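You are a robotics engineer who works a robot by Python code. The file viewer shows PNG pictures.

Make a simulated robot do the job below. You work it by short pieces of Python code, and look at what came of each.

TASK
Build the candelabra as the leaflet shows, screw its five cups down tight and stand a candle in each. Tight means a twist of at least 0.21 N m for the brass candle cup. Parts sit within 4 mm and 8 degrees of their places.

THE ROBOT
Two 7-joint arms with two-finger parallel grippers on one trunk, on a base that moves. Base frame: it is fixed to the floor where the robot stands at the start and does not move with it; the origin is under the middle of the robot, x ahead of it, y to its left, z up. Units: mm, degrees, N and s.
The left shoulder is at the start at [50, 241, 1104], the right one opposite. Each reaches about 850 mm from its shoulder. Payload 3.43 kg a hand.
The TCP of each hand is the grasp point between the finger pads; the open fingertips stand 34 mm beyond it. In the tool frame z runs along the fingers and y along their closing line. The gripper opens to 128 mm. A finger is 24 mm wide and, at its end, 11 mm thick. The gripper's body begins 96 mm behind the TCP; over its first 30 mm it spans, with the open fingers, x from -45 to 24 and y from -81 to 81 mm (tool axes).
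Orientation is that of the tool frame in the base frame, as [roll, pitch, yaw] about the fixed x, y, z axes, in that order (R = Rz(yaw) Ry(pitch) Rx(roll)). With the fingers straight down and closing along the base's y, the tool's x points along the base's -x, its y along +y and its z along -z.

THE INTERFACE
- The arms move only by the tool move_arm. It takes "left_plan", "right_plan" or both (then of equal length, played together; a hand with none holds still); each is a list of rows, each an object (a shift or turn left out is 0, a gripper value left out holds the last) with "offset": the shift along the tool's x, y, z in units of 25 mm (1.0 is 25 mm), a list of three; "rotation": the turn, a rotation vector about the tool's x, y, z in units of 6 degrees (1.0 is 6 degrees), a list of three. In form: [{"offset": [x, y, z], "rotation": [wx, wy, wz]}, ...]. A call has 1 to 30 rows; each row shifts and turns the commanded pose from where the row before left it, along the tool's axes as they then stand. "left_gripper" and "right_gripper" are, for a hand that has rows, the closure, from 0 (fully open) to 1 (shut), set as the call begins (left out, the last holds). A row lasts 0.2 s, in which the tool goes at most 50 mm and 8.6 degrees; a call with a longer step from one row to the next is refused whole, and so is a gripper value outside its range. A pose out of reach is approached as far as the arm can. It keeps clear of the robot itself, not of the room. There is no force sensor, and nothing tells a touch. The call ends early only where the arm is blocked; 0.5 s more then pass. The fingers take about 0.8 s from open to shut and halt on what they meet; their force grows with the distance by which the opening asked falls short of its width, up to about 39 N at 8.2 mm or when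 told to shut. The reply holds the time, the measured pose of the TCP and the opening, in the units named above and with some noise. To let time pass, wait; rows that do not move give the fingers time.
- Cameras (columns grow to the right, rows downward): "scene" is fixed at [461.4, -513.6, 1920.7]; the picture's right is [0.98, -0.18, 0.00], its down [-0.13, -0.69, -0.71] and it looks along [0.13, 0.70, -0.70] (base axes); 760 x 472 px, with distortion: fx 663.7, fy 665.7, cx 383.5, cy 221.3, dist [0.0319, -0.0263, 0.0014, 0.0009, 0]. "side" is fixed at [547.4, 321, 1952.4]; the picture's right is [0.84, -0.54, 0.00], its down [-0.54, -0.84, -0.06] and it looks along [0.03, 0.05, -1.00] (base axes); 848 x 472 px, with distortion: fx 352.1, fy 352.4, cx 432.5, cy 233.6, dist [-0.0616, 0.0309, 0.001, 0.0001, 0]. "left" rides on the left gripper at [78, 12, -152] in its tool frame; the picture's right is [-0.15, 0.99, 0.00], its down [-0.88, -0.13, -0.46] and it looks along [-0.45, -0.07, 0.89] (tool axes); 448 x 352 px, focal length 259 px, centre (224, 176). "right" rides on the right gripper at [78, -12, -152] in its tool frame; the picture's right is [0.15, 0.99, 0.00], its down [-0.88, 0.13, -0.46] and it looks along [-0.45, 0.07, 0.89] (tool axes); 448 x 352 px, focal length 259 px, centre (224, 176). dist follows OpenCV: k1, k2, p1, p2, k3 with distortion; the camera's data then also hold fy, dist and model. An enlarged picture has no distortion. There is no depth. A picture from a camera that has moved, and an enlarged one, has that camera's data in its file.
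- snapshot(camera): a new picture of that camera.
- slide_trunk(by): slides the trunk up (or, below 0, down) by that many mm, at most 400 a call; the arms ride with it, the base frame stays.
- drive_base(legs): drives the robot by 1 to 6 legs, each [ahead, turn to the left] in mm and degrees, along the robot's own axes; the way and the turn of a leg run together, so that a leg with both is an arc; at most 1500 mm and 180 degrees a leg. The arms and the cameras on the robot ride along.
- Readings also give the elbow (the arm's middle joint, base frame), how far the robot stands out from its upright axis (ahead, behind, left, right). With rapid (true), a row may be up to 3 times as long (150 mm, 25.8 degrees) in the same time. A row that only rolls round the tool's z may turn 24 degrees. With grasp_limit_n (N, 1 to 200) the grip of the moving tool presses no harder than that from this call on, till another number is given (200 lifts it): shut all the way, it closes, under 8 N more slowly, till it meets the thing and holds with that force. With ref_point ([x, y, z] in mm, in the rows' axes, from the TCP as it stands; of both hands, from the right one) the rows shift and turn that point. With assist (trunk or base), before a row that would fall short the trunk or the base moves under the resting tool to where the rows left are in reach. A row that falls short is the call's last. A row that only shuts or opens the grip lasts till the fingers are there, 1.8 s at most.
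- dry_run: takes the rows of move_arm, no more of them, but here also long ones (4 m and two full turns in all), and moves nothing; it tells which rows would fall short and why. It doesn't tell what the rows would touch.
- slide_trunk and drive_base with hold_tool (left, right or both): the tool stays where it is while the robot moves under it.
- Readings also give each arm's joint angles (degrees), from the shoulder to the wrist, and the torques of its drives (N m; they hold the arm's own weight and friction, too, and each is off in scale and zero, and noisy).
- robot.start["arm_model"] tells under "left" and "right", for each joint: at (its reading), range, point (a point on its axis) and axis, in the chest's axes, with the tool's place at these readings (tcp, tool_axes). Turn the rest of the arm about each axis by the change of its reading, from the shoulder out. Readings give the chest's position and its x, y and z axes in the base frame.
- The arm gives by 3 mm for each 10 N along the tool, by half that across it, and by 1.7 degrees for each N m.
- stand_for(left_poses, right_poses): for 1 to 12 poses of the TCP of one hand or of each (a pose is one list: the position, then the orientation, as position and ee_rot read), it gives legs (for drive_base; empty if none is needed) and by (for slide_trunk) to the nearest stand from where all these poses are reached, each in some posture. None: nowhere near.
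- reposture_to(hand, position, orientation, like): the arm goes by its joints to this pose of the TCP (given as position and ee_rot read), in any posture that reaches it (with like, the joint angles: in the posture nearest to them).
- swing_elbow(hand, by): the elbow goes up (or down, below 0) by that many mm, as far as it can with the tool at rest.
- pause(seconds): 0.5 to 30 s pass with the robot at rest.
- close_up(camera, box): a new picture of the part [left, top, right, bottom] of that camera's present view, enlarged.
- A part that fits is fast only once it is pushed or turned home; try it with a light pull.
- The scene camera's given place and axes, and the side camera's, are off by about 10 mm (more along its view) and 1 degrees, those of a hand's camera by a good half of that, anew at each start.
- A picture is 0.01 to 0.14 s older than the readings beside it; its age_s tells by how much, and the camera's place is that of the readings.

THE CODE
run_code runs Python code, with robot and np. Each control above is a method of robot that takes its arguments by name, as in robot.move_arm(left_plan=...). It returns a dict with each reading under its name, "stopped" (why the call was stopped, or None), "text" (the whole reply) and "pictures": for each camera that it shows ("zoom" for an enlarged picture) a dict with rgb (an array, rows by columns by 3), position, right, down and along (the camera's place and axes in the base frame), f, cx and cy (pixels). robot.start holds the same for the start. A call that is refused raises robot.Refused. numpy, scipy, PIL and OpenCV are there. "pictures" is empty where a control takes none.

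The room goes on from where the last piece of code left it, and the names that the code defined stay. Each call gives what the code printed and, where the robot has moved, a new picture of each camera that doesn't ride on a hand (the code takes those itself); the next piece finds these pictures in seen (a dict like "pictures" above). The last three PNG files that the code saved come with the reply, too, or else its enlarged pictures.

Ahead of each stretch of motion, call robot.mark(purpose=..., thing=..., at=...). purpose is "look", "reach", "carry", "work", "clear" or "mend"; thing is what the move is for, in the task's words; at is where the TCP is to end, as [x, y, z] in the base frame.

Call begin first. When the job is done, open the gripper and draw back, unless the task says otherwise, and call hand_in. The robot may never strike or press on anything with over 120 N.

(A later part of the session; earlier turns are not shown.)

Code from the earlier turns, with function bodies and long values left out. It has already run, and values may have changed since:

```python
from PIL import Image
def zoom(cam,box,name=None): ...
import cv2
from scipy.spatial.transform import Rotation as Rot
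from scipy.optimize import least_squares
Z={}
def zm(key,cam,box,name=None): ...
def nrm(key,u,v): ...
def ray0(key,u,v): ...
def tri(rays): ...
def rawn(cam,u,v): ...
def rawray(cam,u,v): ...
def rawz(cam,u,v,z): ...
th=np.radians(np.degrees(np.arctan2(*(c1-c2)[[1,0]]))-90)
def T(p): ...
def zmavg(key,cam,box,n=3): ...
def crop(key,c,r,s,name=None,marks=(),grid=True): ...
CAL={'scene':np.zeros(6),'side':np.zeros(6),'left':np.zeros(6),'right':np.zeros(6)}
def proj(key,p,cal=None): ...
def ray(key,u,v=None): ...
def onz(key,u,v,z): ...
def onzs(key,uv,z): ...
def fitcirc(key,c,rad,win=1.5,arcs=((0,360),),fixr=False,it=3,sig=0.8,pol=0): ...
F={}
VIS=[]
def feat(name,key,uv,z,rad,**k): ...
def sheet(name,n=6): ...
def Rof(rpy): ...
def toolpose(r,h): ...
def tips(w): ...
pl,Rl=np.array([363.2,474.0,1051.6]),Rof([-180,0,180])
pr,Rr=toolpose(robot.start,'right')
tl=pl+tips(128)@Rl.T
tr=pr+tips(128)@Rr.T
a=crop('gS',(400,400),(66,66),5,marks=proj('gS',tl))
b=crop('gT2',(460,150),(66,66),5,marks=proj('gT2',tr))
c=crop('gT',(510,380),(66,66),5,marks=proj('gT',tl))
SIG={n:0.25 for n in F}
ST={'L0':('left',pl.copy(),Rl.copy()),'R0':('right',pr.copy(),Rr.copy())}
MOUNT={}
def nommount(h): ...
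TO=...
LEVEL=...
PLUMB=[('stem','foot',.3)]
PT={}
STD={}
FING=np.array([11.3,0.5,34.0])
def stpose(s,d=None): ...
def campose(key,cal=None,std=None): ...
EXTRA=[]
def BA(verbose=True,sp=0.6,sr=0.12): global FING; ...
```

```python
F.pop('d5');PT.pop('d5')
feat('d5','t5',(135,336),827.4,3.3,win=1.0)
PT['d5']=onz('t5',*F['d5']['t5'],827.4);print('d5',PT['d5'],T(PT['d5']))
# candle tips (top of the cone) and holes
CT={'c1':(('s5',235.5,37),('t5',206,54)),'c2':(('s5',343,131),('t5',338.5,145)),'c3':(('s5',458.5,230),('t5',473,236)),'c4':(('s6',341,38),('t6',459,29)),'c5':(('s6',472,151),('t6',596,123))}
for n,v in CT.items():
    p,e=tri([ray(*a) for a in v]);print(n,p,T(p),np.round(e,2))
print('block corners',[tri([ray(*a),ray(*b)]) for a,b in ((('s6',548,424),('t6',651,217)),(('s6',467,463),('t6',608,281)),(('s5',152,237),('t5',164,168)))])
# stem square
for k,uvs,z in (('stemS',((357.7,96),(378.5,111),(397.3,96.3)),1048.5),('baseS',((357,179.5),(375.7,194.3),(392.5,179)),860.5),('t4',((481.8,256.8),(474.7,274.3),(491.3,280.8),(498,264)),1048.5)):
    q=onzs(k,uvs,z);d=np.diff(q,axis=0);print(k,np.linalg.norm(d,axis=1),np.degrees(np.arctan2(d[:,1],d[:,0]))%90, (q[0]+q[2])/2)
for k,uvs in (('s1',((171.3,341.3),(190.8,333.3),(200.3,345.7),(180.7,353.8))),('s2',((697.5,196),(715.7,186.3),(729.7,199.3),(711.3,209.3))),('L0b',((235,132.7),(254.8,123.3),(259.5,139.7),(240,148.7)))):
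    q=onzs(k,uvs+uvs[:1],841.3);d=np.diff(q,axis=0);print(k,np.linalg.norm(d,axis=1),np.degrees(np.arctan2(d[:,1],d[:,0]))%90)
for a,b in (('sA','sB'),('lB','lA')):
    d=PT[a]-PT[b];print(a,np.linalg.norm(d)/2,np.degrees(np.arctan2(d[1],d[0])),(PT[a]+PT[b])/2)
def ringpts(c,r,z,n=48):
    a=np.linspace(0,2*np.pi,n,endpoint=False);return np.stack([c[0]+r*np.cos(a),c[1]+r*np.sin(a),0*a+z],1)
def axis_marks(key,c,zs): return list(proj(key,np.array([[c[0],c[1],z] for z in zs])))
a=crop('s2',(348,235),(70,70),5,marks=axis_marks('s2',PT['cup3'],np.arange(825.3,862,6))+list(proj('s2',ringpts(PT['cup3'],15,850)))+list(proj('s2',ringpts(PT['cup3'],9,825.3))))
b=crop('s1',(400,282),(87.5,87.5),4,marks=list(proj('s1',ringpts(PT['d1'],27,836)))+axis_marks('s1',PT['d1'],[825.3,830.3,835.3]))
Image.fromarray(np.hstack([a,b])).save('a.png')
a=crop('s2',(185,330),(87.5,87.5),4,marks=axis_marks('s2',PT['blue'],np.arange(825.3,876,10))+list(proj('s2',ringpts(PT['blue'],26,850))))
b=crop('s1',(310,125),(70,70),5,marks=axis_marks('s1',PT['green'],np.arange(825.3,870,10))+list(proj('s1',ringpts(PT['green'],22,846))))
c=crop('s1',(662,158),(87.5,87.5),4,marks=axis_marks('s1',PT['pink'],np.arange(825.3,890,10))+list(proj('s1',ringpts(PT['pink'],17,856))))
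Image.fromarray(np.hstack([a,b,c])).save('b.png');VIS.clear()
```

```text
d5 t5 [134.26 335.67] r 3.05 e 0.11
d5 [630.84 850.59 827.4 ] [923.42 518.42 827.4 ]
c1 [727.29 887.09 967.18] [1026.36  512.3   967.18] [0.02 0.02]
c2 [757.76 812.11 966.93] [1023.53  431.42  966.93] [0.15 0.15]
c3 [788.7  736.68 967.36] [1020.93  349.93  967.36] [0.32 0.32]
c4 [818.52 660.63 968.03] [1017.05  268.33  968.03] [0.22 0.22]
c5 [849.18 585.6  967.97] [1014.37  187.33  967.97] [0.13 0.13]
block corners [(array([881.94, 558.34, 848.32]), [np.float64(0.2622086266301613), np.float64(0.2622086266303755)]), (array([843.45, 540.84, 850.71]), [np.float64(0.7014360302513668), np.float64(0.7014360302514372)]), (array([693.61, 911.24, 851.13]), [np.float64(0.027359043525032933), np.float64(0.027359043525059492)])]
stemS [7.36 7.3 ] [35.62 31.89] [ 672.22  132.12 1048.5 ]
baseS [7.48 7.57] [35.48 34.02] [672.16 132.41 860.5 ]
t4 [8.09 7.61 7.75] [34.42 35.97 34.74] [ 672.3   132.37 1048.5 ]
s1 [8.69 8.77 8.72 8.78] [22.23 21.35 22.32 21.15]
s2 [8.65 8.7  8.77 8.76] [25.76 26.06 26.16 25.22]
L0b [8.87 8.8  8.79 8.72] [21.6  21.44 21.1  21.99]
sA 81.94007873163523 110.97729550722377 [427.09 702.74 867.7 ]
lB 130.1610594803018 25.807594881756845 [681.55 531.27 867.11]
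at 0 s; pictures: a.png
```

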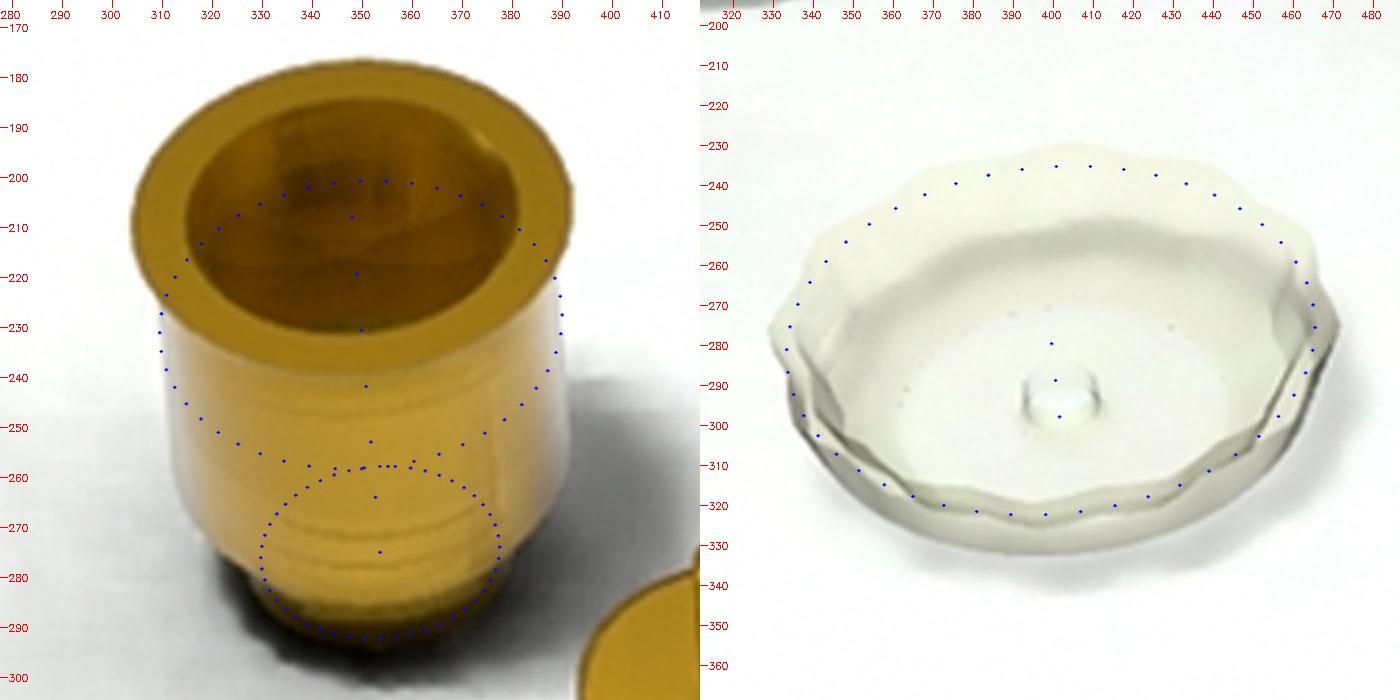

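View /workdir/runs/start0/b.png

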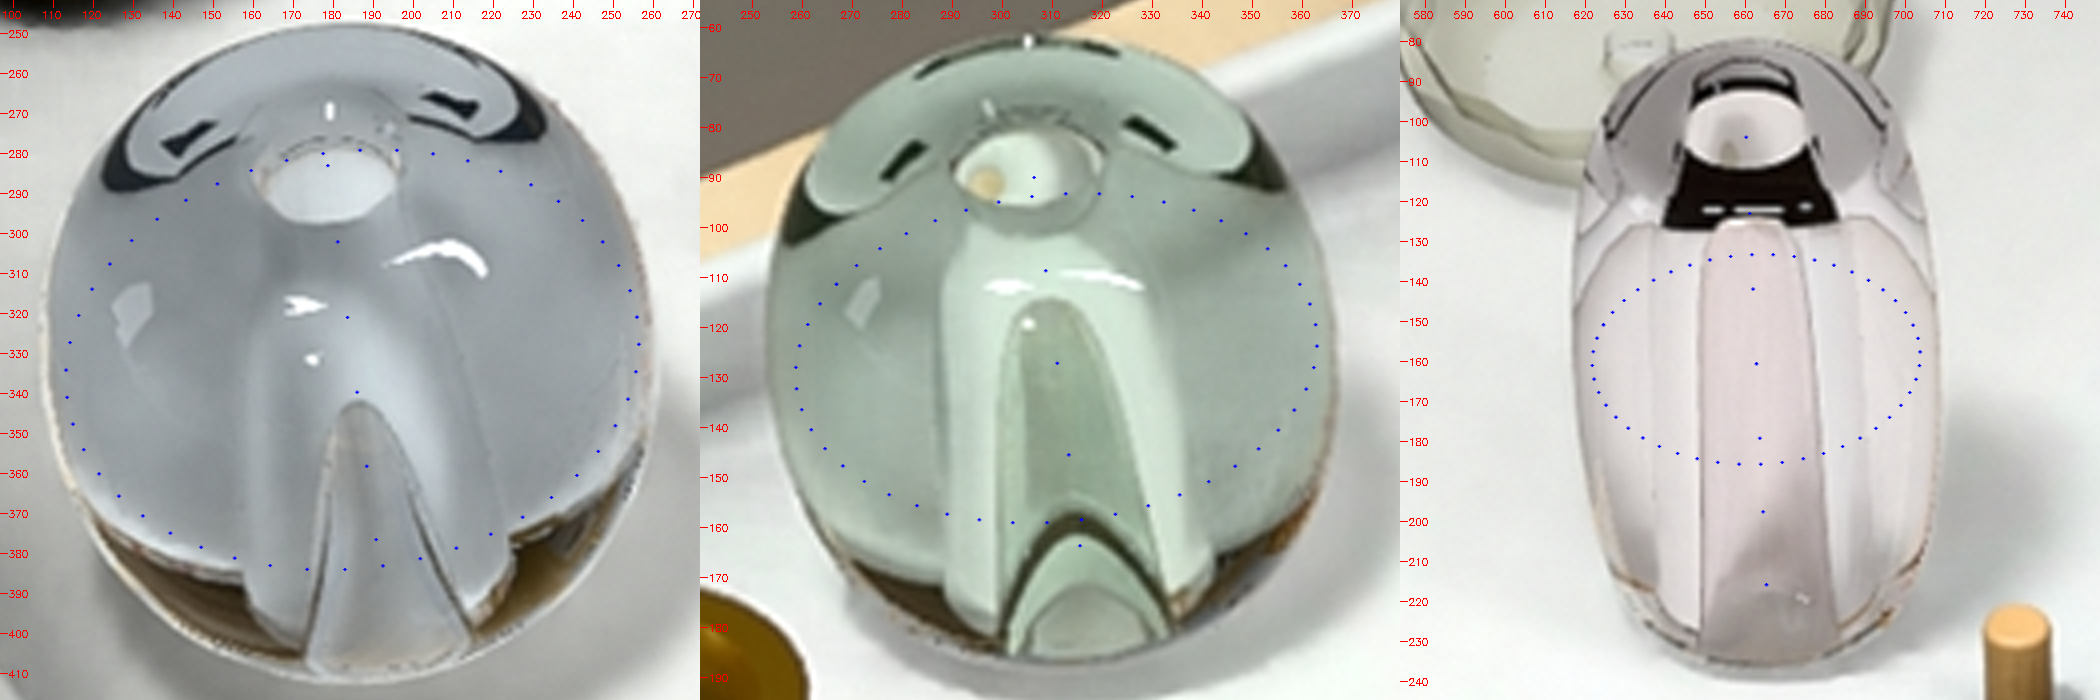

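```python
AM=robot.start['arm_model']
def rotm(a,t):
    K=np.array([[0,-a[2],a[1]],[a[2],0,-a[0]],[-a[1],a[0],0]]);return np.eye(3)+np.sin(t)*K+(1-np.cos(t))*K@K
ARM={h:dict(at=np.array(AM[h]['at']),P=np.array(AM[h]['point']),A=np.array(AM[h]['axis'])/np.linalg.norm(AM[h]['axis'],axis=1)[:,None],tcp=np.array(AM[h]['tcp']),R=np.array(AM[h]['tool_axes']).T,rg=np.array(AM[h]['range'])) for h in('left','right')}
def fk(h,q):
    m=ARM[h];R=np.eye(3);t=np.zeros(3);pts=[];ax=[]
    for i in range(7):
        pts.append(R@m['P'][i]+t);ax.append(R@m['A'][i])
        Ri=rotm(m['A'][i],np.radians(q[i]-m['at'][i]));t=t+R@(m['P'][i]-Ri@m['P'][i]);R=R@Ri
    return R@m['tcp']+t,R@m['R'],np.array(pts),np.array(ax)
def Rz(d): return rotm(np.array([0,0,1.]),np.radians(d))
def TR(psi,al=0):
    return Rz(psi)@rotm(np.array([0,1.,0]),np.radians(-al))@np.diag([-1.,1,-1])
def ik(h,p,R,q0,w=0.02,pref=None):
    m=ARM[h];mid=m['rg'].mean(1);half=(m['rg'][:,1]-m['rg'][:,0])/2
    def f(q):
        a,b,_,_=fk(h,q);return np.concatenate([a-p,np.degrees(Rot.from_matrix(b@R.T).as_rotvec())*3,w*((q-mid)/half)**3*10])
    s=least_squares(f,np.clip(q0,m['rg'][:,0]+.1,m['rg'][:,1]-.1),bounds=(m['rg'][:,0],m['rg'][:,1]),max_nfev=60)
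    return s.x,np.linalg.norm(s.fun[:6])
S=np.array([672.25,132.4]);e1=np.array([np.cos(np.radians(125)),np.sin(np.radians(125))]);e2=np.array([np.cos(np.radians(35)),np.sin(np.radians(35))])
PT['c1'],PT['c2'],PT['c3'],PT['c4'],PT['c5']=[tri([ray(*a) for a in v])[0] for v in CT.values()]
def key_poses():
    L=[]
    def add(n,xy,z,psi,al,zg): R=TR(psi,al);L.append((n,np.array([xy[0],xy[1],z])-R[:,2]*zg,R))
    add('blue',PT['blue'],850,0,35,22);add('blueTop',S,1100,-35,35,22);add('blueDn',S,885,-35,35,22)
    add('lhub',PT['lhub'],833,25.8,30,24);add('lTop',S,1085,-55,30,24);add('lDn',S,918,-55,30,24)
    add('green',PT['green'],847,50,30,22);add('shub',PT['shub'],833,111,0,28);add('sTop',S,1085,35,0,28);add('pink',PT['pink'],856,30,0,15);add('pTop',S,1110,-20,0,15)
    for n in ('d3','d4','d5','cup1','cup2','cup4','cup5'): add(n,PT[n],828,20,0,34)
    add('LL',S+130*e1,955,-20,0,34);add('LR',S-130*e1,955,-20,0,34);add('LRup',S-130*e1,1090,-20,0,34);add('SF',S+82*e2,1060,-20,0,34);add('SN',S-82*e2,1060,-20,0,34)
    add('c1',PT['c1'],925,45,35,15);add('c5',PT['c5'],925,24,35,15);add('cTop',S,1200,-35,35,15)
    return L
def check(u,v,hd,up):
    xy=Rz(np.degrees(th))@np.array([u,v,0]);c=xy+[0,0,1104.5+up];Rc=Rz(hd)
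    print('stand',xy,hd,'shoulder',T(c+Rc@[50,241,0]),'knee',T(xy+Rc@[200,190,0])[0],T(xy+Rc@[200,-190,0])[0])
    for n,p,R in key_poses():
        q,e=ik('left',Rc.T@(p-c),Rc.T@R,ARM['left']['at']);_,_,pts,_=fk('left',q)
        print(' %-8s e%.1f'%(n,e),q.round(0),'wristdist %.0f'%np.linalg.norm(pts[5]-pts[1]),'elbow',pts[3].round(0))
check(290,-20,5,110)
```

```text
stand [272.84 100.29   0.  ] 5 shoulder [ 416.21  191.31 1214.5 ] knee 541.2153790216342 416.70193939534323
 blue     e8.3 [ -4. 114. -76. 144. -48. -38. 131.] wristdist 227 elbow [ 63. 532. 109.]
 blueTop  e0.4 [-66. 147.  88. 130.  82. -68.  63.] wristdist 296 elbow [298. 393. 110.]
 blueDn   e73.8 [-66. 147.  30. 130. 164.  22. -50.] wristdist 293 elbow [300. 401.  92.]
 lhub     e0.0 [ 12.  71. -35. 122.  34. -70.  69.] wristdist 332 elbow [  90.  530. -107.]
 lTop     e0.0 [-51. 147.  69. 122. 105. -47.  26.] wristdist 329 elbow [266. 394. 163.]
 lDn      e28.6 [-66. 147.  49. 127.  65. -27.  46.] wristdist 309 elbow [300. 397.  97.]
 green    e0.0 [-44.  46.  51. 101.  49. -66.  24.] wristdist 421 elbow [ -81.  477. -155.]
 shub     e0.0 [ 20. 115. -70. 107. 107. -40.  95.] wristdist 397 elbow [ 17. 530. 109.]
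 sTop     e64.7 [-66. 147.  86. 112. 111. -74. 109.] wristdist 372 elbow [298. 393. 109.]
 pink     e0.0 [ 41.  72. -43.  63.  78. -84.  10.] wristdist 542 elbow [131. 532. -71.]
 pTop     e65.1 [-66. 147.  88. 112. 112. -76.  54.] wristdist 376 elbow [298. 393. 110.]
 d3       e0.0 [-50. 109.  19. 106.  94. -55.  41.] wristdist 399 elbow [145. 532.  54.]
 d4       e0.0 [ 59.  53. -50.  44.  67. -87.  -0.] wristdist 581 elbow [227. 480. -91.]
 d5       e2.0 [ 69.  54. -53.   8.  69. -80. -33.] wristdist 611 elbow [238. 481. -59.]
 cup1     e0.0 [ 17. 109. -64.  89. 116. -47.  -9.] wristdist 462 elbow [ 35. 541.  81.]
 cup2     e0.0 [ -0. 117. -49. 128.  85. -36.  43.] wristdist 303 elbow [ 63. 524. 129.]
 cup4     e3.5 [-66. 147.   2.  69. 158. -43.   1.] wristdist 526 elbow [296. 409.  88.]
 cup5     e1.5 [-66. 147.  19.  80. 133. -44.  30.] wristdist 494 elbow [298. 404.  90.]
 LL       e0.5 [-66. 147.  67. 126. 102. -71.  62.] wristdist 314 elbow [300. 394. 103.]
 LR       e161.1 [-66. 147.  64. 116. 100. -37.  53.] wristdist 358 elbow [300. 395. 102.]
 LRup     e144.6 [-66. 147.  82. 110. 108. -52.  51.] wristdist 381 elbow [299. 393. 107.]
 SF       e56.0 [-66. 147.  80. 103. 109. -74.  43.] wristdist 412 elbow [299. 393. 107.]
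 SN       e82.3 [-66. 147.  86. 124. 111. -65.  65.] wristdist 323 elbow [298. 393. 109.]
 c1       e0.0 [ 42.  71. -36.  58.  61. -56.  24.] wristdist 553 elbow [136. 531. -71.]
 c5       e0.0 [-60. 133.  27.  89.  71. -33.  75.] wristdist 462 elbow [248. 462.  92.]
 cTop     e3.0 [-52. 147.  90. 120. 101. -68.  52.] wristdist 340 elbow [263. 393. 168.]
at 0 s; pictures: none, as the robot has not moved
```

```python
QF=np.array([70,45,-50,90,70,-80,20.])
def check(u,v,hd,up,L=None):
    xy=Rz(np.degrees(th))@np.array([u,v,0]);c=xy+[0,0,1104.5+up];Rc=Rz(hd)
    print('stand',xy,hd,'shoulder',T(c+Rc@[50,241,0]),'knee',T(xy+Rc@[200,190,0])[0],T(xy+Rc@[200,-190,0])[0])
    for n,p,R in (L or key_poses()):
        q,e=ik('left',Rc.T@(p-c),Rc.T@R,QF);_,_,pts,_=fk('left',q)
        print(' %-8s e%.1f'%(n,e),q.round(0),'wristdist %.0f'%np.linalg.norm(pts[5]-pts[1]),'elbow',pts[3].round(0))
check(300,-10,10,110)
from scipy.spatial.transform import Rotation as Rot
def rpy(R): return Rot.from_matrix(R).as_euler('xyz',degrees=True)
KP={n:list(map(float,np.r_[p,rpy(R)])) for n,p,R in key_poses()}
r=robot.stand_for(left_poses=[KP[n] for n in ('blue','blueDn','d5','d4','cup2','LR','LRup','SF','pTop','c1','cTop','shub')]);print(r['text'])
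```

```text
stand [277.88 113.5    0.  ] 10 shoulder [ 407.31  211.51 1214.5 ] knee 540.3256492003467 447.57680215811206
 blue     e13.6 [ 17. 108. -86. 144. -29. -30. 107.] wristdist 227 elbow [ 28. 541.  76.]
 blueTop  e0.0 [102.  24. -80. 125.  77. -77.  60.] wristdist 317 elbow [334. 350.  63.]
 blueDn   e0.0 [ 57.  25. -84. 124.  34. -77.  51.] wristdist 324 elbow [ 293.  353. -158.]
 lhub     e0.0 [ 41.  68. -66. 120.  35. -70.  74.] wristdist 340 elbow [144. 521. -96.]
 lTop     e0.0 [ 95.  26. -76. 118.  87. -76.  29.] wristdist 348 elbow [335. 361.  29.]
 lDn      e0.0 [ 68.  27. -82. 119.  59. -70.  26.] wristdist 342 elbow [ 315.  366. -102.]
 green    e0.0 [ 24. 107. -70. 103.  56. -25.  72.] wristdist 412 elbow [ 26. 543.  70.]
 shub     e0.0 [ 31. 108. -69. 108.  95. -51. 103.] wristdist 389 elbow [ 16. 541.  72.]
 sTop     e0.0 [114.   4. -93.  87. 114. -90. 107.] wristdist 468 elbow [333. 245. 127.]
 pink     e0.0 [ 61.  68. -68.  63.  83. -81.  13.] wristdist 541 elbow [169. 522. -58.]
 pTop     e0.0 [115.   4. -92.  86. 115. -92.  52.] wristdist 472 elbow [332. 244. 130.]
 d3       e0.0 [ 59.  73. -75. 105.  78. -78.  42.] wristdist 404 elbow [146. 532. -51.]
 d4       e0.0 [ 68.  48. -68.  42.  76. -83.   2.] wristdist 584 elbow [260. 458. -75.]
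 d5       e0.2 [ 71.  47. -52.   8.  64. -81. -31.] wristdist 611 elbow [266. 457. -59.]
 cup1     e0.0 [ 32. 101. -65.  91. 100. -58.  -0.] wristdist 454 elbow [ 34. 549.  41.]
 cup2     e0.0 [ 28. 102. -61. 129.  77. -58.  43.] wristdist 301 elbow [ 36. 548.  47.]
 cup4     e0.0 [ 65.  49. -68.  64.  74. -85.  23.] wristdist 538 elbow [252. 461. -86.]
 cup5     e0.0 [ 65.  43. -71.  76.  72. -87.  40.] wristdist 506 elbow [270. 439. -95.]
 LL       e0.0 [ 94.  28. -92. 121.  93. -88.  63.] wristdist 335 elbow [333. 368.  21.]
 LR       e0.0 [ 93. -21. -92.  50.  94. -89.  41.] wristdist 570 elbow [331. 110.  14.]
 LRup     e3.0 [110. -23. -90.  43. 108. -97.  37.] wristdist 583 elbow [310. 102.  96.]
 SF       e0.0 [108.   7. -94.  77. 108. -92.  40.] wristdist 502 elbow [345. 259.  97.]
 SN       e0.0 [112.  -1. -89.  96. 112. -88.  67.] wristdist 437 elbow [336. 216. 119.]
 c1       e0.0 [ 53.  66. -47.  59.  59. -57.  27.] wristdist 551 elbow [170. 518. -74.]
 c5       e0.0 [ 60.  50. -60.  87.  45. -70.  49.] wristdist 471 elbow [238. 468. -98.]
 cTop     e0.0 [111.  22. -72. 115.  91. -83.  53.] wristdist 360 elbow [323. 340. 110.]
legs: None
by: None
at 0 s; pictures: scene, side
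```

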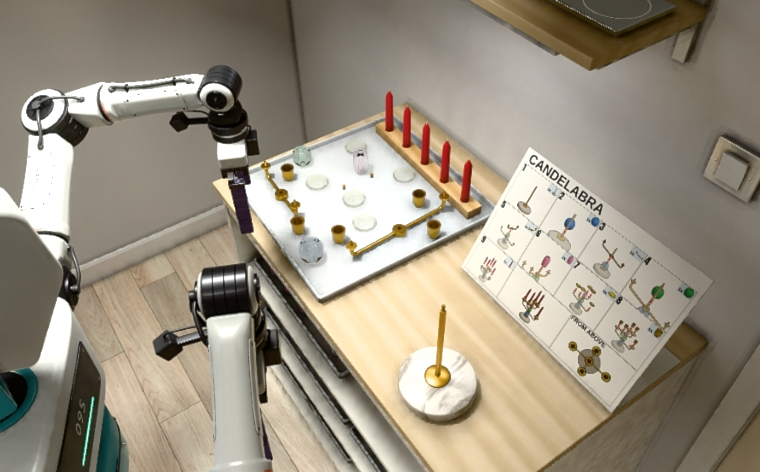

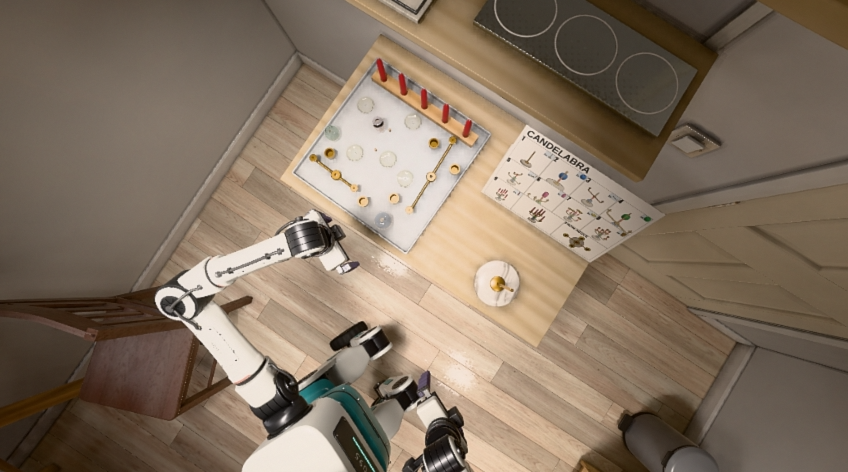

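```python
from scipy.spatial.transform import Slerp
CMD={'left':(pl.copy(),Rl.copy()),'right':(np.array([373.2,3.8,1083.0]),TR(0))}
LAST=dict(robot.start);LOG=[]
def path(p0,R0,wps,v=45,w=8,blend=40,acc=14,vend=None):
    """wps: list of (p,R[,vmax of the leg that ends there]). returns poses, one a row"""
    P=[np.array(p0,float)]+[np.array(x[0],float) for x in wps];Rs=Rot.from_matrix([R0]+[x[1] for x in wps]);V=[x[2] if len(x)>2 else v for x in wps]
    n=len(wps);L=[np.linalg.norm(P[i+1]-P[i]) for i in range(n)];A=[np.degrees((Rs[i].inv()*Rs[i+1]).magnitude()) for i in range(n)]
    C=[max(L[i],A[i]*v/w*0.6,1e-3) for i in range(n)];cum=np.r_[0,np.cumsum(C)]
    s=np.linspace(0,cum[-1],1500);P=np.array(P)
    lin=lambda s:np.stack([np.interp(s,cum,P[:,k]) for k in range(3)],-1)
    X=lin(s)
    for i in range(1,n):
        b=min(blend,C[i-1]*0.5,C[i]*0.5);m=np.abs(s-cum[i])<b;t=((s[m]-cum[i]+b)/(2*b))[:,None]
        X[m]=(1-t)**2*lin(cum[i]-b)+2*t*(1-t)*P[i]+t**2*lin(cum[i]+b)
    Q=Slerp(cum,Rs)(np.clip(s,0,cum[-1]))
    dl=np.linalg.norm(np.diff(X,axis=0),axis=1);da=np.degrees((Q[:-1].inv()*Q[1:]).magnitude())
    seg=np.clip(np.searchsorted(cum,s[1:])-1,0,n-1)
    de=np.maximum(np.maximum(dl,da*v/w),1e-9)
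    vm=np.minimum(np.array(V)[seg]*de/np.maximum(dl,1e-9),v);vm=np.r_[2,vm];vm[-1]=2 if vend is None else vend
    for i in range(1,len(vm)): vm[i]=min(vm[i],np.sqrt(vm[i-1]**2+2*acc*de[i-1]))
    for i in range(len(vm)-2,-1,-1): vm[i]=min(vm[i],np.sqrt(vm[i+1]**2+2*acc*de[i]))
    t=np.r_[0,np.cumsum(de*2/(vm[1:]+vm[:-1]))];N=max(1,int(np.ceil(t[-1]-0.05)))
    ss=np.interp(np.arange(1,N+1)*t[-1]/N,t,s)
    Xo=np.stack([np.interp(ss,s,X[:,k]) for k in range(3)],-1);Ro=Slerp(cum,Rs)(np.clip(ss,0,cum[-1])).as_matrix()
    return list(zip(Xo,Ro))
def torows(p,R,poses):
    rows=[]
    for q,Q in poses:
        rows.append({'offset':[float(x) for x in R.T@(q-p)/25],'rotation':[float(x) for x in np.degrees(Rot.from_matrix(R.T@Q).as_rotvec())/6]});p,R=q,Q
    return rows
def psial(R):
    y=R[:,1];psi=np.degrees(np.arctan2(-y[0],y[1]));z=Rz(-psi)@R[:,2];return np.array([psi,np.degrees(np.arctan2(z[0],-z[2])),np.degrees(np.arcsin(y[2]))])
def report(r,h='left'):
    global LAST;LAST=r
    p,R=toolpose(r,h);c,Rc=CMD[h]
    LOG.append((h,c.copy(),Rc.copy(),{k:v for k,v in r.items() if k not in('pictures','text')}))
    print('t',r['t'],'stop',r['stopped'],'p',p,'psi/al',psial(R),'err',p-c,np.degrees(Rot.from_matrix(R@Rc.T).as_rotvec()),'w',r[h+'_width'])
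    print('  q',r[h+'_joint angles'],'tq',r[h+'_joint torques'],'elbow',r[h+'_elbow'],'chest',r['chest position'])
def run(h,poses,grip=None,lim=None,dry=False):
    for i in range(0,len(poses),30):
        ch=poses[i:i+30];kw={h+'_plan':torows(*CMD[h],ch)}
        if dry:
            print(len(poses),'rows',robot.dry_run(**kw)['text']);return
        if grip is not None and i==0: kw[h+'_gripper']=float(grip)
        if lim is not None and i==0: kw['grasp_limit_n']=lim
        r=robot.move_arm(**kw);CMD[h]=(ch[-1][0].copy(),ch[-1][1].copy());report(r,h)
        if r['stopped']: print(r['text']);raise RuntimeError('stopped')
    return r
def go(h,wps,grip=None,lim=None,dry=False,hold=0,**k):
    ps=path(*CMD[h],wps,**k);ps+= [ps[-1]]*hold
    return run(h,ps,grip,lim,dry)
def gw(w): return float(np.clip(1-w/128,0,1))
go('right',[([300,-430,850],TR(0))],dry=True)
```

```text
14 rows every row is in reach
at 0 s; pictures: scene, side
```

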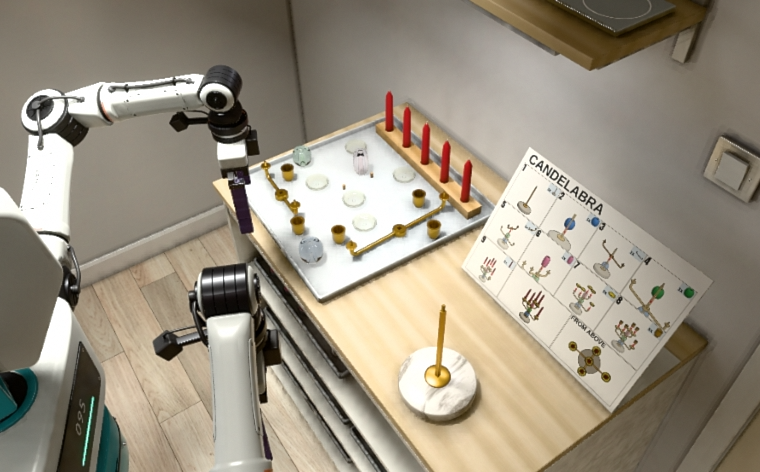

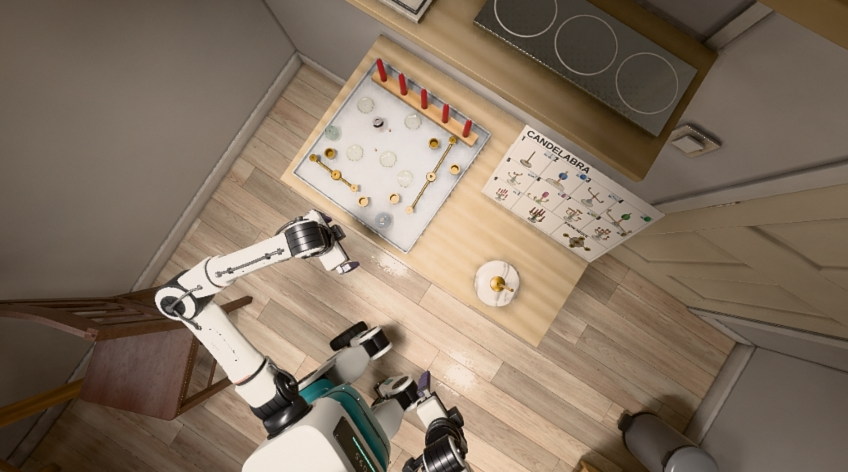

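```python
robot.mark(purpose='clear',thing='right hand out of the way of the candelabra',at=[300,-430,850])
go('right',[([300,-430,850],TR(0))])
robot.mark(purpose='reach',thing='blue bead',at=[363,474,1162])
r=robot.slide_trunk(by=110);print(r['text']);LAST=r
def station(name,h='left',r=None,pose=None):
    p,R=toolpose(r or LAST,h) if pose is None else pose
    ST[name]=(h,np.array(p,float),R.copy());STD[name]=np.zeros(6)
def hz(key,st,box,name=None,cam='left'):
    z=zm(key,cam,box,name);z['st']=st;return z
station('L1')
zm('w4','side',[260,290,480,420],'a.png')
z=hz('L1f','L1',[0,0,448,352]);Image.fromarray(z['rgb']).resize((896,704),Image.LANCZOS).save('b.png')
print(z['position'],campose('L1f',{'left':np.zeros(6)})[0])
```

```text
t 3.2 stop None p [ 300.6 -430.4  848.3] psi/al [ 0.1 -0.   0. ] err [ 0.6 -0.4 -1.7] [0.  0.  0.1] w 127.8
  q [82.3, 98.2, -87.1, 125.5, -91.7, 85.6, -152.7] tq [3.58, 2.06, 5.38, 1.14, -0.08, 0.0, 0.04] elbow [25.9, -550.7, 1108.9] chest [0.7, -0.8, 1104.2]
t: 5.1
left_position: [362.3, 474.2, 1160.2]
left_ee_rot: [-180.0, 0.0, 180.0]
left_width: 128.1
left_joint angles: [-1.3, 113.2, 15.6, 97.5, 115.3, -99.8, 13.2]
left_joint torques: [6.28, 10.31, 5.72, -2.41, 0.06, -0.18, -0.15]
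left_elbow: [70.5, 522.2, 1339.5]
right_position: [301.9, -430.0, 958.3]
right_ee_rot: [-179.9, 0.0, -180.0]
right_width: 127.8
right_joint angles: [85.2, 98.1, -89.0, 125.6, -91.6, 86.6, -152.5]
right_joint torques: [3.25, 1.41, 5.68, 0.6, 0.11, 0.11, -0.03]
right_elbow: [27.5, -547.5, 1210.2]
trunk travel left (down, up): [-385.0, 16.0]
robot x, y, heading: [1.6, -2.0, 0.1]
stands out: [408.0, 280.0, 589.0, 611.0]
chest position: [-0.4, 0.5, 1210.5]
chest axes: [[1.0, 0.0, -0.0001], [0.0, 1.0, 0.0], [0.0001, 0.0, 1.0]]
[ 285.1  486.4 1313.1] [ 284.3  486.2 1312.2]
at 5 s; pictures: scene, side, a.png, b.png
```

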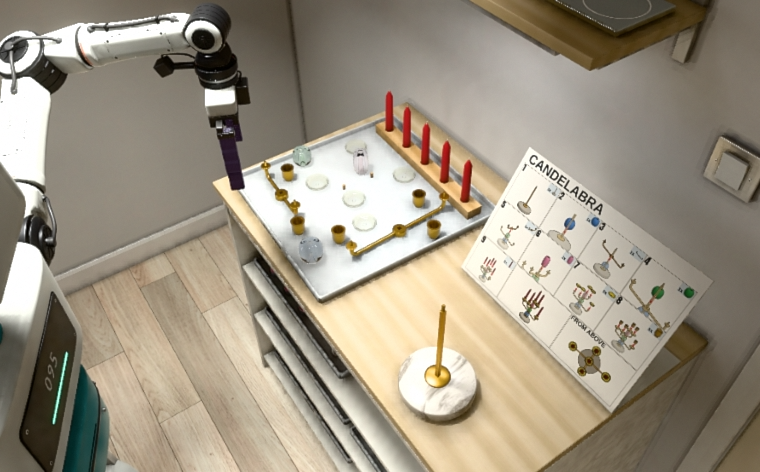

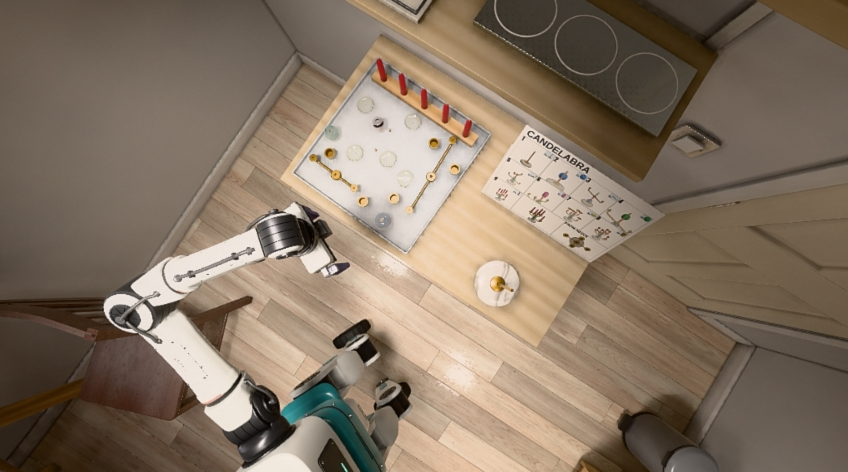

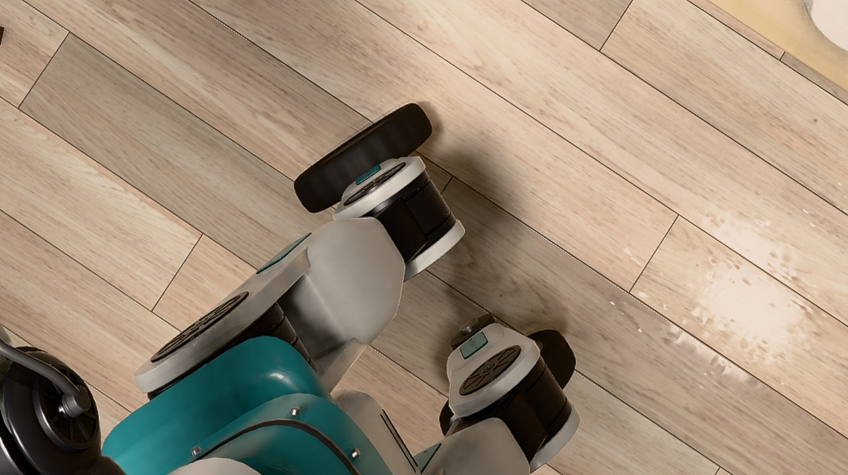

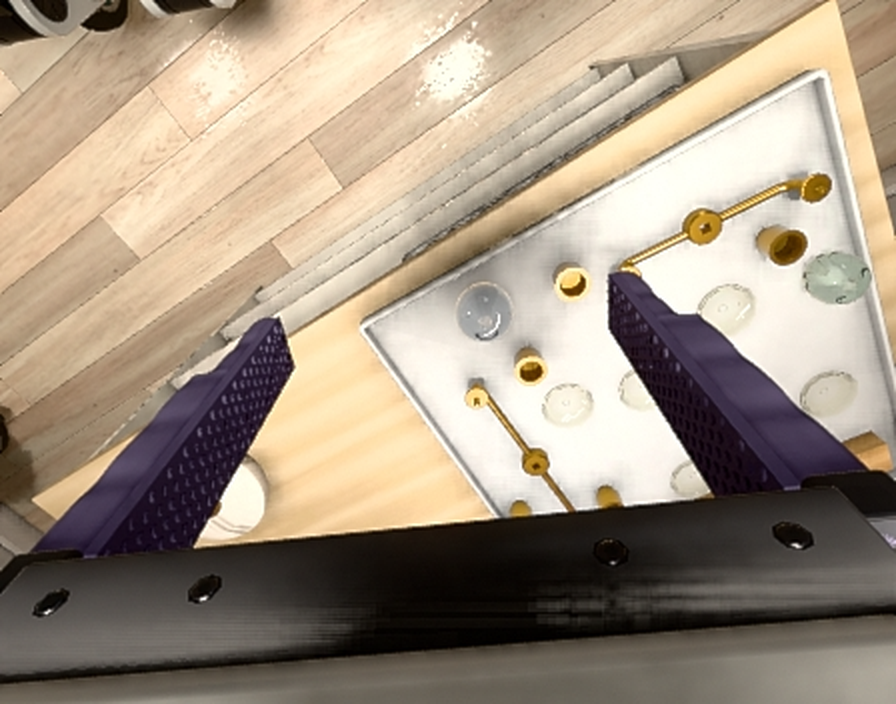

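```python
RAWP={'left':(448,352,258.8,224,176),'right':(448,352,258.8,224,176)}
cnt=[0]
def rawpx(cam,p,st=None):
    if cam in RAWP:
        W,H,f,cx,cy=RAWP[cam];Z['_']=dict(cam=cam,st=st,f=f,cx=cx,cy=cy);return proj('_',p),W,H
    z=robot.start['pictures'][cam];Z['_']=dict(z,cam=cam);Z['_'].pop('rgb');C,R=campose('_');q=(np.array(p,float)-C)@R
    K=np.array([[z['f'],0,z['cx']],[0,z['fy'],z['cy']],[0,0,1]])
    return cv2.projectPoints(q[None],np.zeros(3),np.zeros(3),K,z['dist'])[0][0,0],z['rgb'].shape[1],z['rgb'].shape[0]
def look(cam,p,st=None,mag=6,key=None,name=None):
    uv,W,H=rawpx(cam,p,st);w,h=W/mag,H/mag
    x0=float(np.clip(uv[0]-w/2,0,W-w));y0=float(np.clip(uv[1]-h/2,0,H-h))
    cnt[0]+=1;key=key or '%s%d'%(cam[:2],cnt[0])
    z=zm(key,cam,[int(x0),int(y0),int(x0+w),int(y0+h)],name)
    if st and cam in RAWP: z['st']=st
    return key
def camtool(h='left'):
    z=robot.snapshot(camera=h)['pictures'][h];R=np.stack([z['right'],z['down'],z['along']],1);U,_,Vt=np.linalg.svd(R);R=U@Vt
    m,Rm=MOUNT[h];Rt=R@Rm.T;return np.array(z['position'])-Rt@m,Rt
def meanR(Rs,w=None): return Rot.from_matrix(np.array(Rs)).mean(weights=w).as_matrix()
def station(name,h='left',usecmd=0):
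    p,R=toolpose(LAST,h);p2,R2=camtool(h)
    print(name,'cam-read',p2-p,np.degrees(Rot.from_matrix(R2@R.T).as_rotvec()))
    P_=[p,p2];R_=[R,R2];w=[1,1]
    if usecmd: P_.append(CMD[h][0]);R_.append(CMD[h][1]);w.append(usecmd)
    ST[name]=(h,np.average(P_,0,w),meanR(R_,w));STD[name]=np.zeros(6)
SPEC={'cup':(12.45,1),'shu':(14.1,0),'lhu':(14.1,0),'sA':(12,0),'sB':(12,0),'lA':(12,0),'lB':(12,0),'peg':(3.45,0),'ste':(1.95,0)}
def auto(n,st,cam='left',mag=6,win=2.2,**k):
    key=look(cam,PT[n],st,mag);r,pol=SPEC[n[:3]]
    k.setdefault('pol',pol)
    return feat(n,key,proj(key,PT[n]),PT[n][2],r,win=win,it=4,**k)
station('L1')
for n in ('cup1','cup2','cup3','shub','lhub','sA','lA'): auto(n,'L1')
sheet('a.png',7)
print('wheel',onz('w4',425,108,100),onz('w4',432,130,100),onz('w4',296,185,100),'knee',onz('w4',422,158,480),onz('w4',464,225,480))
c1=onz('w2',388,447,821);print('table corner',T(c1),T(onz('w2',0,196,821)))
```

```text
L1 cam-read [0.88 0.06 0.95] [ 0.   -0.04 -0.11]
cup1 le1 [233.27 178.94] r 12.41 e 0.05
cup2 le2 [230.57 178.21] r 12.27 e 0.05
cup3 le3 [230.06 177.55] r 12.24 e 0.05
shub le4 [232.76 179.05] r 14.43 e 0.15
lhub le5 [230.14 176.6 ] r 13.98 e 0.06
sA le6 [233.18 177.4 ] r 11.66 e 0.08
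lA le7 [227.5  175.69] r 11.71 e 0.12
wheel [ 86.17 209.18 100.  ] [ 77.9  176.71 100.  ] [-131.29  216.89  100.  ] knee [148.04 184.84 480.  ] [148.38  93.76 480.  ]
table corner [ 572.09 -377.97  821.  ] [565.94 454.39 821.  ]
at 5 s; pictures: a.png
```

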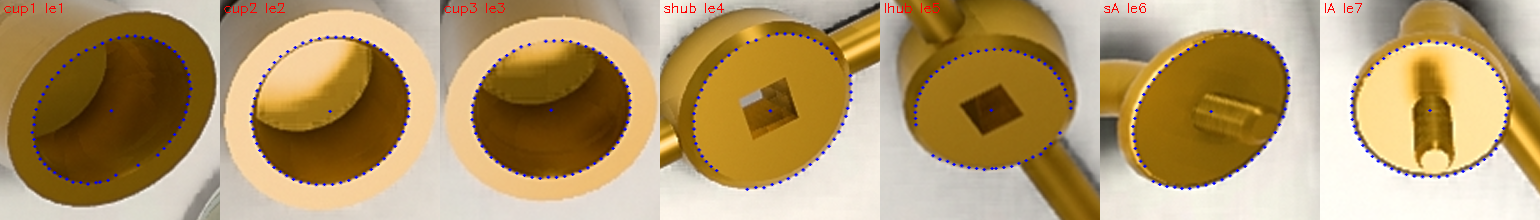

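```python
BA()
def sim(legs,x=0,y=0,h=0):
    for d,a in legs:
        for i in range(100):
            x+=d/100*np.cos(np.radians(h+a/200));y+=d/100*np.sin(np.radians(h+a/200));h+=a/100
    return x,y,h
legs=[[40,28],[220,0],[40,-28]]
print(sim(legs),T([*sim(legs)[:2],0]))
L=key_poses()
def add(n,xy,z,psi,al,zg): R=TR(psi,al);L.append((n,np.array([xy[0],xy[1],z])-R[:,2]*zg,R))
add('blue-55',PT['blue'],850,-55,35,22);add('blue-40',PT['blue'],850,-40,35,22);add('blueDn-45',S,885,-45,35,22);add('cup3',PT['cup3'],838,0,0,34)
check(297,0,0,108,L)
```

```text
cost 28.344687077523293 87
scene [ 2.67  1.1  16.39  0.06 -0.51  0.34] [2.37 2.78 4.07 0.11 0.11 0.1 ]
side [ 3.62  0.38 -0.43 -0.19  0.03 -0.3 ] [2.86 2.85 2.86 0.16 0.17 0.12]
left [ 1.89 -2.65 -4.73  0.01 -0.25 -0.41] [0.75 0.66 0.99 0.17 0.19 0.09]
right [0. 0. 0. 0. 0. 0.] [3.85 3.85 6.6  0.39 0.39 0.39]
fing [11.6   0.43 33.98]
L0 [ 0.06  0.09 -0.06  0.05  0.02 -0.02]
R0 [-0.1  -0.01  0.02  0.    0.    0.  ]
L1 [-0.   -0.08  0.07 -0.09 -0.02  0.02]
big: [('d1', 't1', [-0.08, 0.66]), ('d3', 'L0a', [-0.23, -0.73]), ('d4', 's3', [0.0, 0.76]), ('tip', 'gS', [-0.28, -1.13])]
(np.float64(271.1020873305479), np.float64(122.4455026262433), 8.881784197001252e-16) [297.47   0.93   0.  ]
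stand [271.05 121.4    0.  ] 0 shoulder [ 441.14  199.51 1212.5 ] knee 557.193208120574 401.862798369053
 blue     e18.3 [  26.  114. -110.  144.  -55.  -36.  129.] wristdist 227 elbow [ -4. 532.  96.]
 blueTop  e0.0 [102.  33. -79. 131.  77. -81.  66.] wristdist 289 elbow [315. 392.  60.]
 blueDn   e0.0 [ 55.  33. -82. 130.  31. -79.  58.] wristdist 296 elbow [ 274.  395. -151.]
 lhub     e0.0 [ 24.  81. -54. 127.  33. -65.  84.] wristdist 309 elbow [ 86. 545. -52.]
 lTop     e0.0 [ 93.  36. -72. 125.  86. -80.  35.] wristdist 318 elbow [312. 407.  19.]
 lDn      e0.0 [ 63.  37. -77. 126.  56. -74.  31.] wristdist 311 elbow [ 284.  412. -112.]
 green    e0.0 [ 32. 117. -90. 106.  41. -16.  91.] wristdist 398 elbow [-16. 526. 106.]
 shub     e0.0 [ 33. 120. -85. 112. 102. -39.  98.] wristdist 374 elbow [-25. 519. 116.]
 sTop     e0.0 [113.  15. -92.  95. 112. -92. 115.] wristdist 441 elbow [331. 303. 116.]
 pink     e0.0 [ 39.  86. -54.  73.  91. -74.  16.] wristdist 515 elbow [ 84. 549. -24.]
 pTop     e0.0 [115.  15. -92.  94. 114. -93.  59.] wristdist 445 elbow [327. 302. 127.]
 d3       e0.0 [ 27.  89. -48. 112.  80. -71.  45.] wristdist 373 elbow [ 72. 551. -14.]
 d4       e0.0 [ 58.  67. -63.  58.  81. -81.   9.] wristdist 554 elbow [173. 518. -66.]
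 d5       e0.0 [ 47.  73. -50.  39.  83. -80. -17.] wristdist 588 elbow [137. 533. -62.]
 cup1     e0.0 [ 45. 114. -88.  96. 107. -49.  -4.] wristdist 439 elbow [-26. 533.  76.]
 cup2     e0.0 [ 27. 116. -74. 133.  77. -42.  47.] wristdist 278 elbow [ -0. 527. 110.]
 cup4     e0.0 [ 61.  66. -69.  76.  80. -81.  29.] wristdist 505 elbow [178. 517. -64.]
 cup5     e0.0 [ 61.  59. -70.  87.  76. -84.  46.] wristdist 471 elbow [207. 497. -79.]
 LL       e0.0 [ 91.  38. -88. 128.  92. -92.  70.] wristdist 303 elbow [306. 417.   4.]
 LR       e0.0 [ 94.  -8. -94.  62.  95. -88.  50.] wristdist 543 elbow [354. 179.  20.]
 LRup     e0.0 [111. -10. -93.  54. 111. -97.  45.] wristdist 562 elbow [332. 165. 106.]
 SF       e0.0 [108.  20. -93.  87. 107. -94.  47.] wristdist 472 elbow [335. 326.  91.]
 SN       e0.0 [112.   8. -90. 102. 112. -89.  74.] wristdist 414 elbow [337. 265. 117.]
 c1       e0.0 [ 26.  85. -35.  68.  70. -49.  35.] wristdist 527 elbow [ 82. 549. -28.]
 c5       e0.0 [ 54.  67. -58.  96.  48. -68.  56.] wristdist 437 elbow [168. 519. -73.]
 cTop     e0.0 [105.  28. -64. 121.  88. -93.  60.] wristdist 337 elbow [320. 371.  83.]
 blue-55  e0.0 [  54.  121. -107.  128.  132.  -26.  -95.] wristdist 302 elbow [-69. 517.  80.]
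 blue-40  e0.0 [  5. 121. -83. 134.  66.  19. -13.] wristdist 274 elbow [ 40. 518. 140.]
 blueDn-45 e0.0 [ 51.  37. -76. 129.  36. -74.  42.] wristdist 300 elbow [ 256.  410. -160.]
 cup3     e0.0 [ 29.  99. -57. 129.  78. -64.  36.] wristdist 298 elbow [ 44. 550.  33.]
at 5 s; pictures: none, as the robot has not moved
```

```python
p,R=stpose('L1')
k=look('scene',p+[0,0,110],mag=2.8)
im=cv2.resize(Z[k]['rgb'],None,fx=2,fy=2,interpolation=cv2.INTER_CUBIC)
for x in range(-100,141,20):
    for z_ in range(-260,41,20):
        u,v=proj(k,p+R@[x,0,z_])*2+.5;cv2.circle(im,(int(u),int(v)),2,(255,0,0) if (x%100 and z_%100) else (0,255,0),-1)
Image.fromarray(im).save('a.png')
k2=look('side',p+[0,0,110],mag=4);im=cv2.resize(Z[k2]['rgb'],None,fx=1.5,fy=1.5,interpolation=cv2.INTER_CUBIC)
for x in range(-100,141,20):
    for y in range(-100,101,20):
        u,v=proj(k2,p+R@[x,y,-160])*1.5+.25;cv2.circle(im,(int(u),int(v)),2,(255,0,0) if (x%100 and y%100) else (0,255,0),-1)
Image.fromarray(im).save('b.png')
```

```text
at 5 s; pictures: a.png, b.png
```

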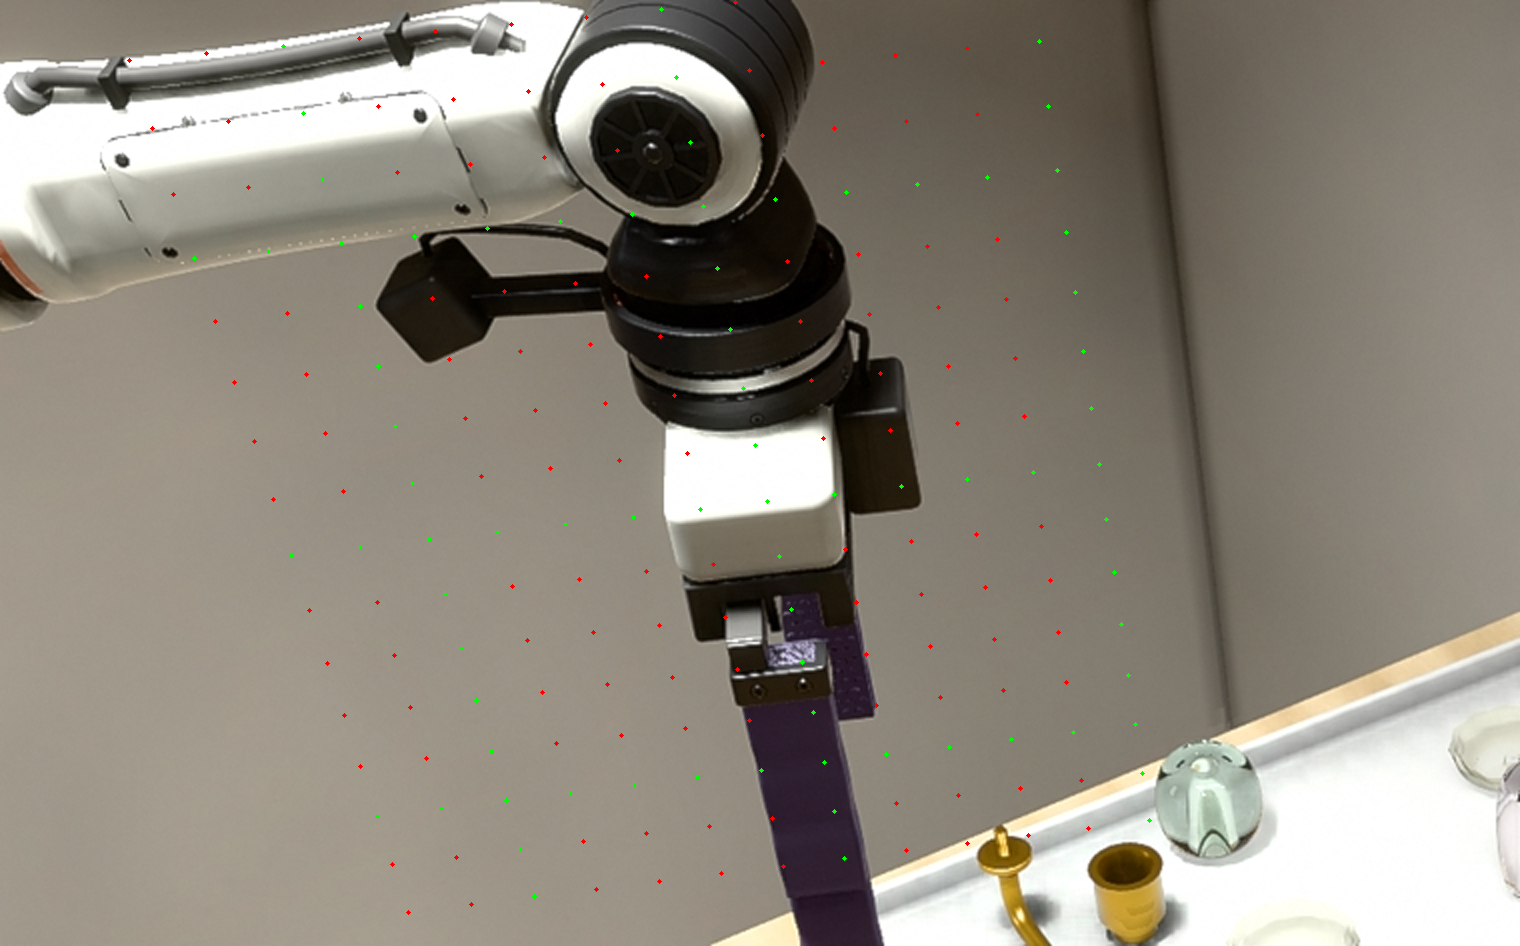

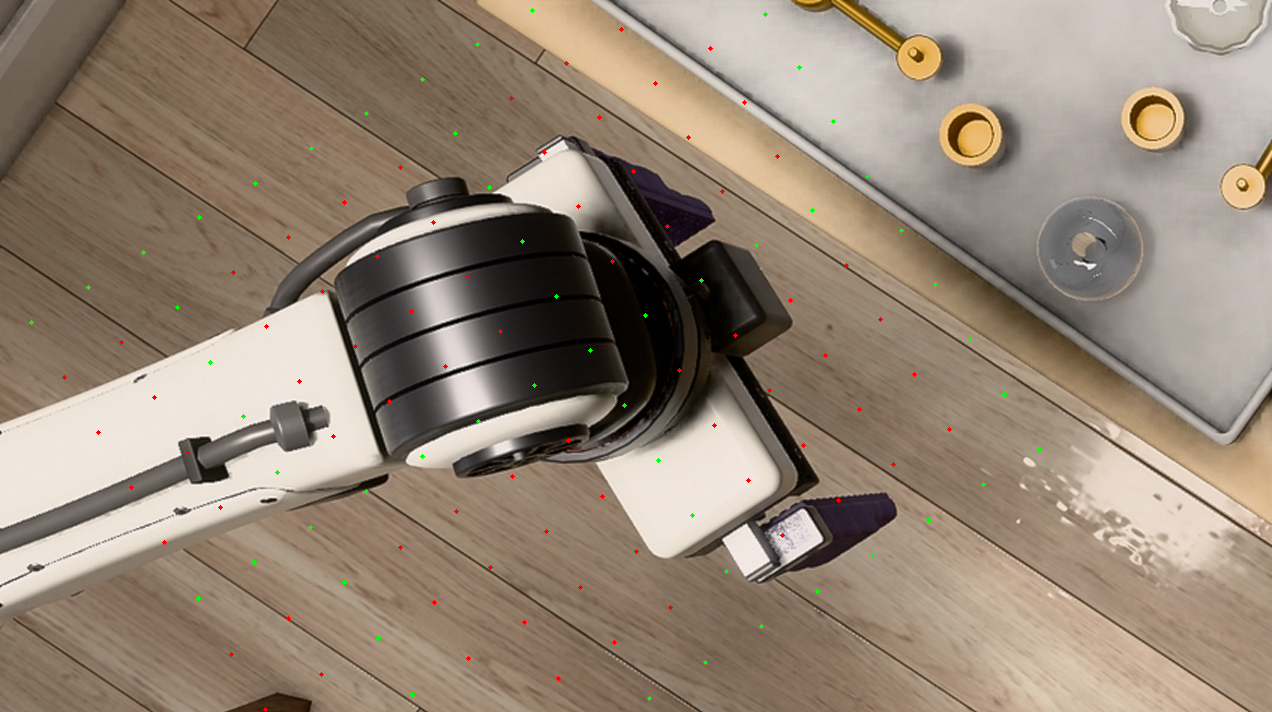

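```python
CMD['left']=(np.array([363.0,474.2,1161.0]),TR(0))
CMD['right']=(np.array([301.5,-430,958.5]),TR(0))
FLOOR=PT['shub'][2]-16;print(FLOOR,PT['blue'])
Rg=TR(24,30);g=np.r_[PT['blue'][:2],FLOOR+25];pg=g-22*Rg[:,2]
robot.mark(purpose='reach',thing='blue bead',at=pg.tolist())
go('left',[(pg-65*Rg[:,2],Rg)],grip=gw(80))
station('L2')
z=hz('L2f','L2',[0,0,448,352]);Image.fromarray(z['rgb']).resize((896,704),Image.LANCZOS).save('b.png')
k=look('left',g,'L2',mag=3);crop(k,(224,176),(224,176),2,'a.png',marks=list(proj(k,ringpts(g,27.7,g[2])))+list(proj(k,ringpts(g,6.5,g[2]+25,24))))
```

```text
826.0145690670076 [477.64 492.25 874.3 ]
t 7.3 stop None p [438.1 475.  924.7] psi/al [24.05 29.9   0.26] err [ 0.2   0.44 -1.66] [0.2  0.2  0.05] w 79.5
  q [12.2, 89.9, -29.0, 118.3, 54.0, -59.6, 64.3] tq [6.85, 9.52, 6.31, 0.84, -0.47, 0.08, -0.08] elbow [68.8, 550.0, 1209.9] chest [0.3, 0.1, 1215.6]
L2 cam-read [ 1.14 -0.84  1.31] [-0.11 -0.06 -0.09]
at 7 s; pictures: scene, side, b.png, a.png
```

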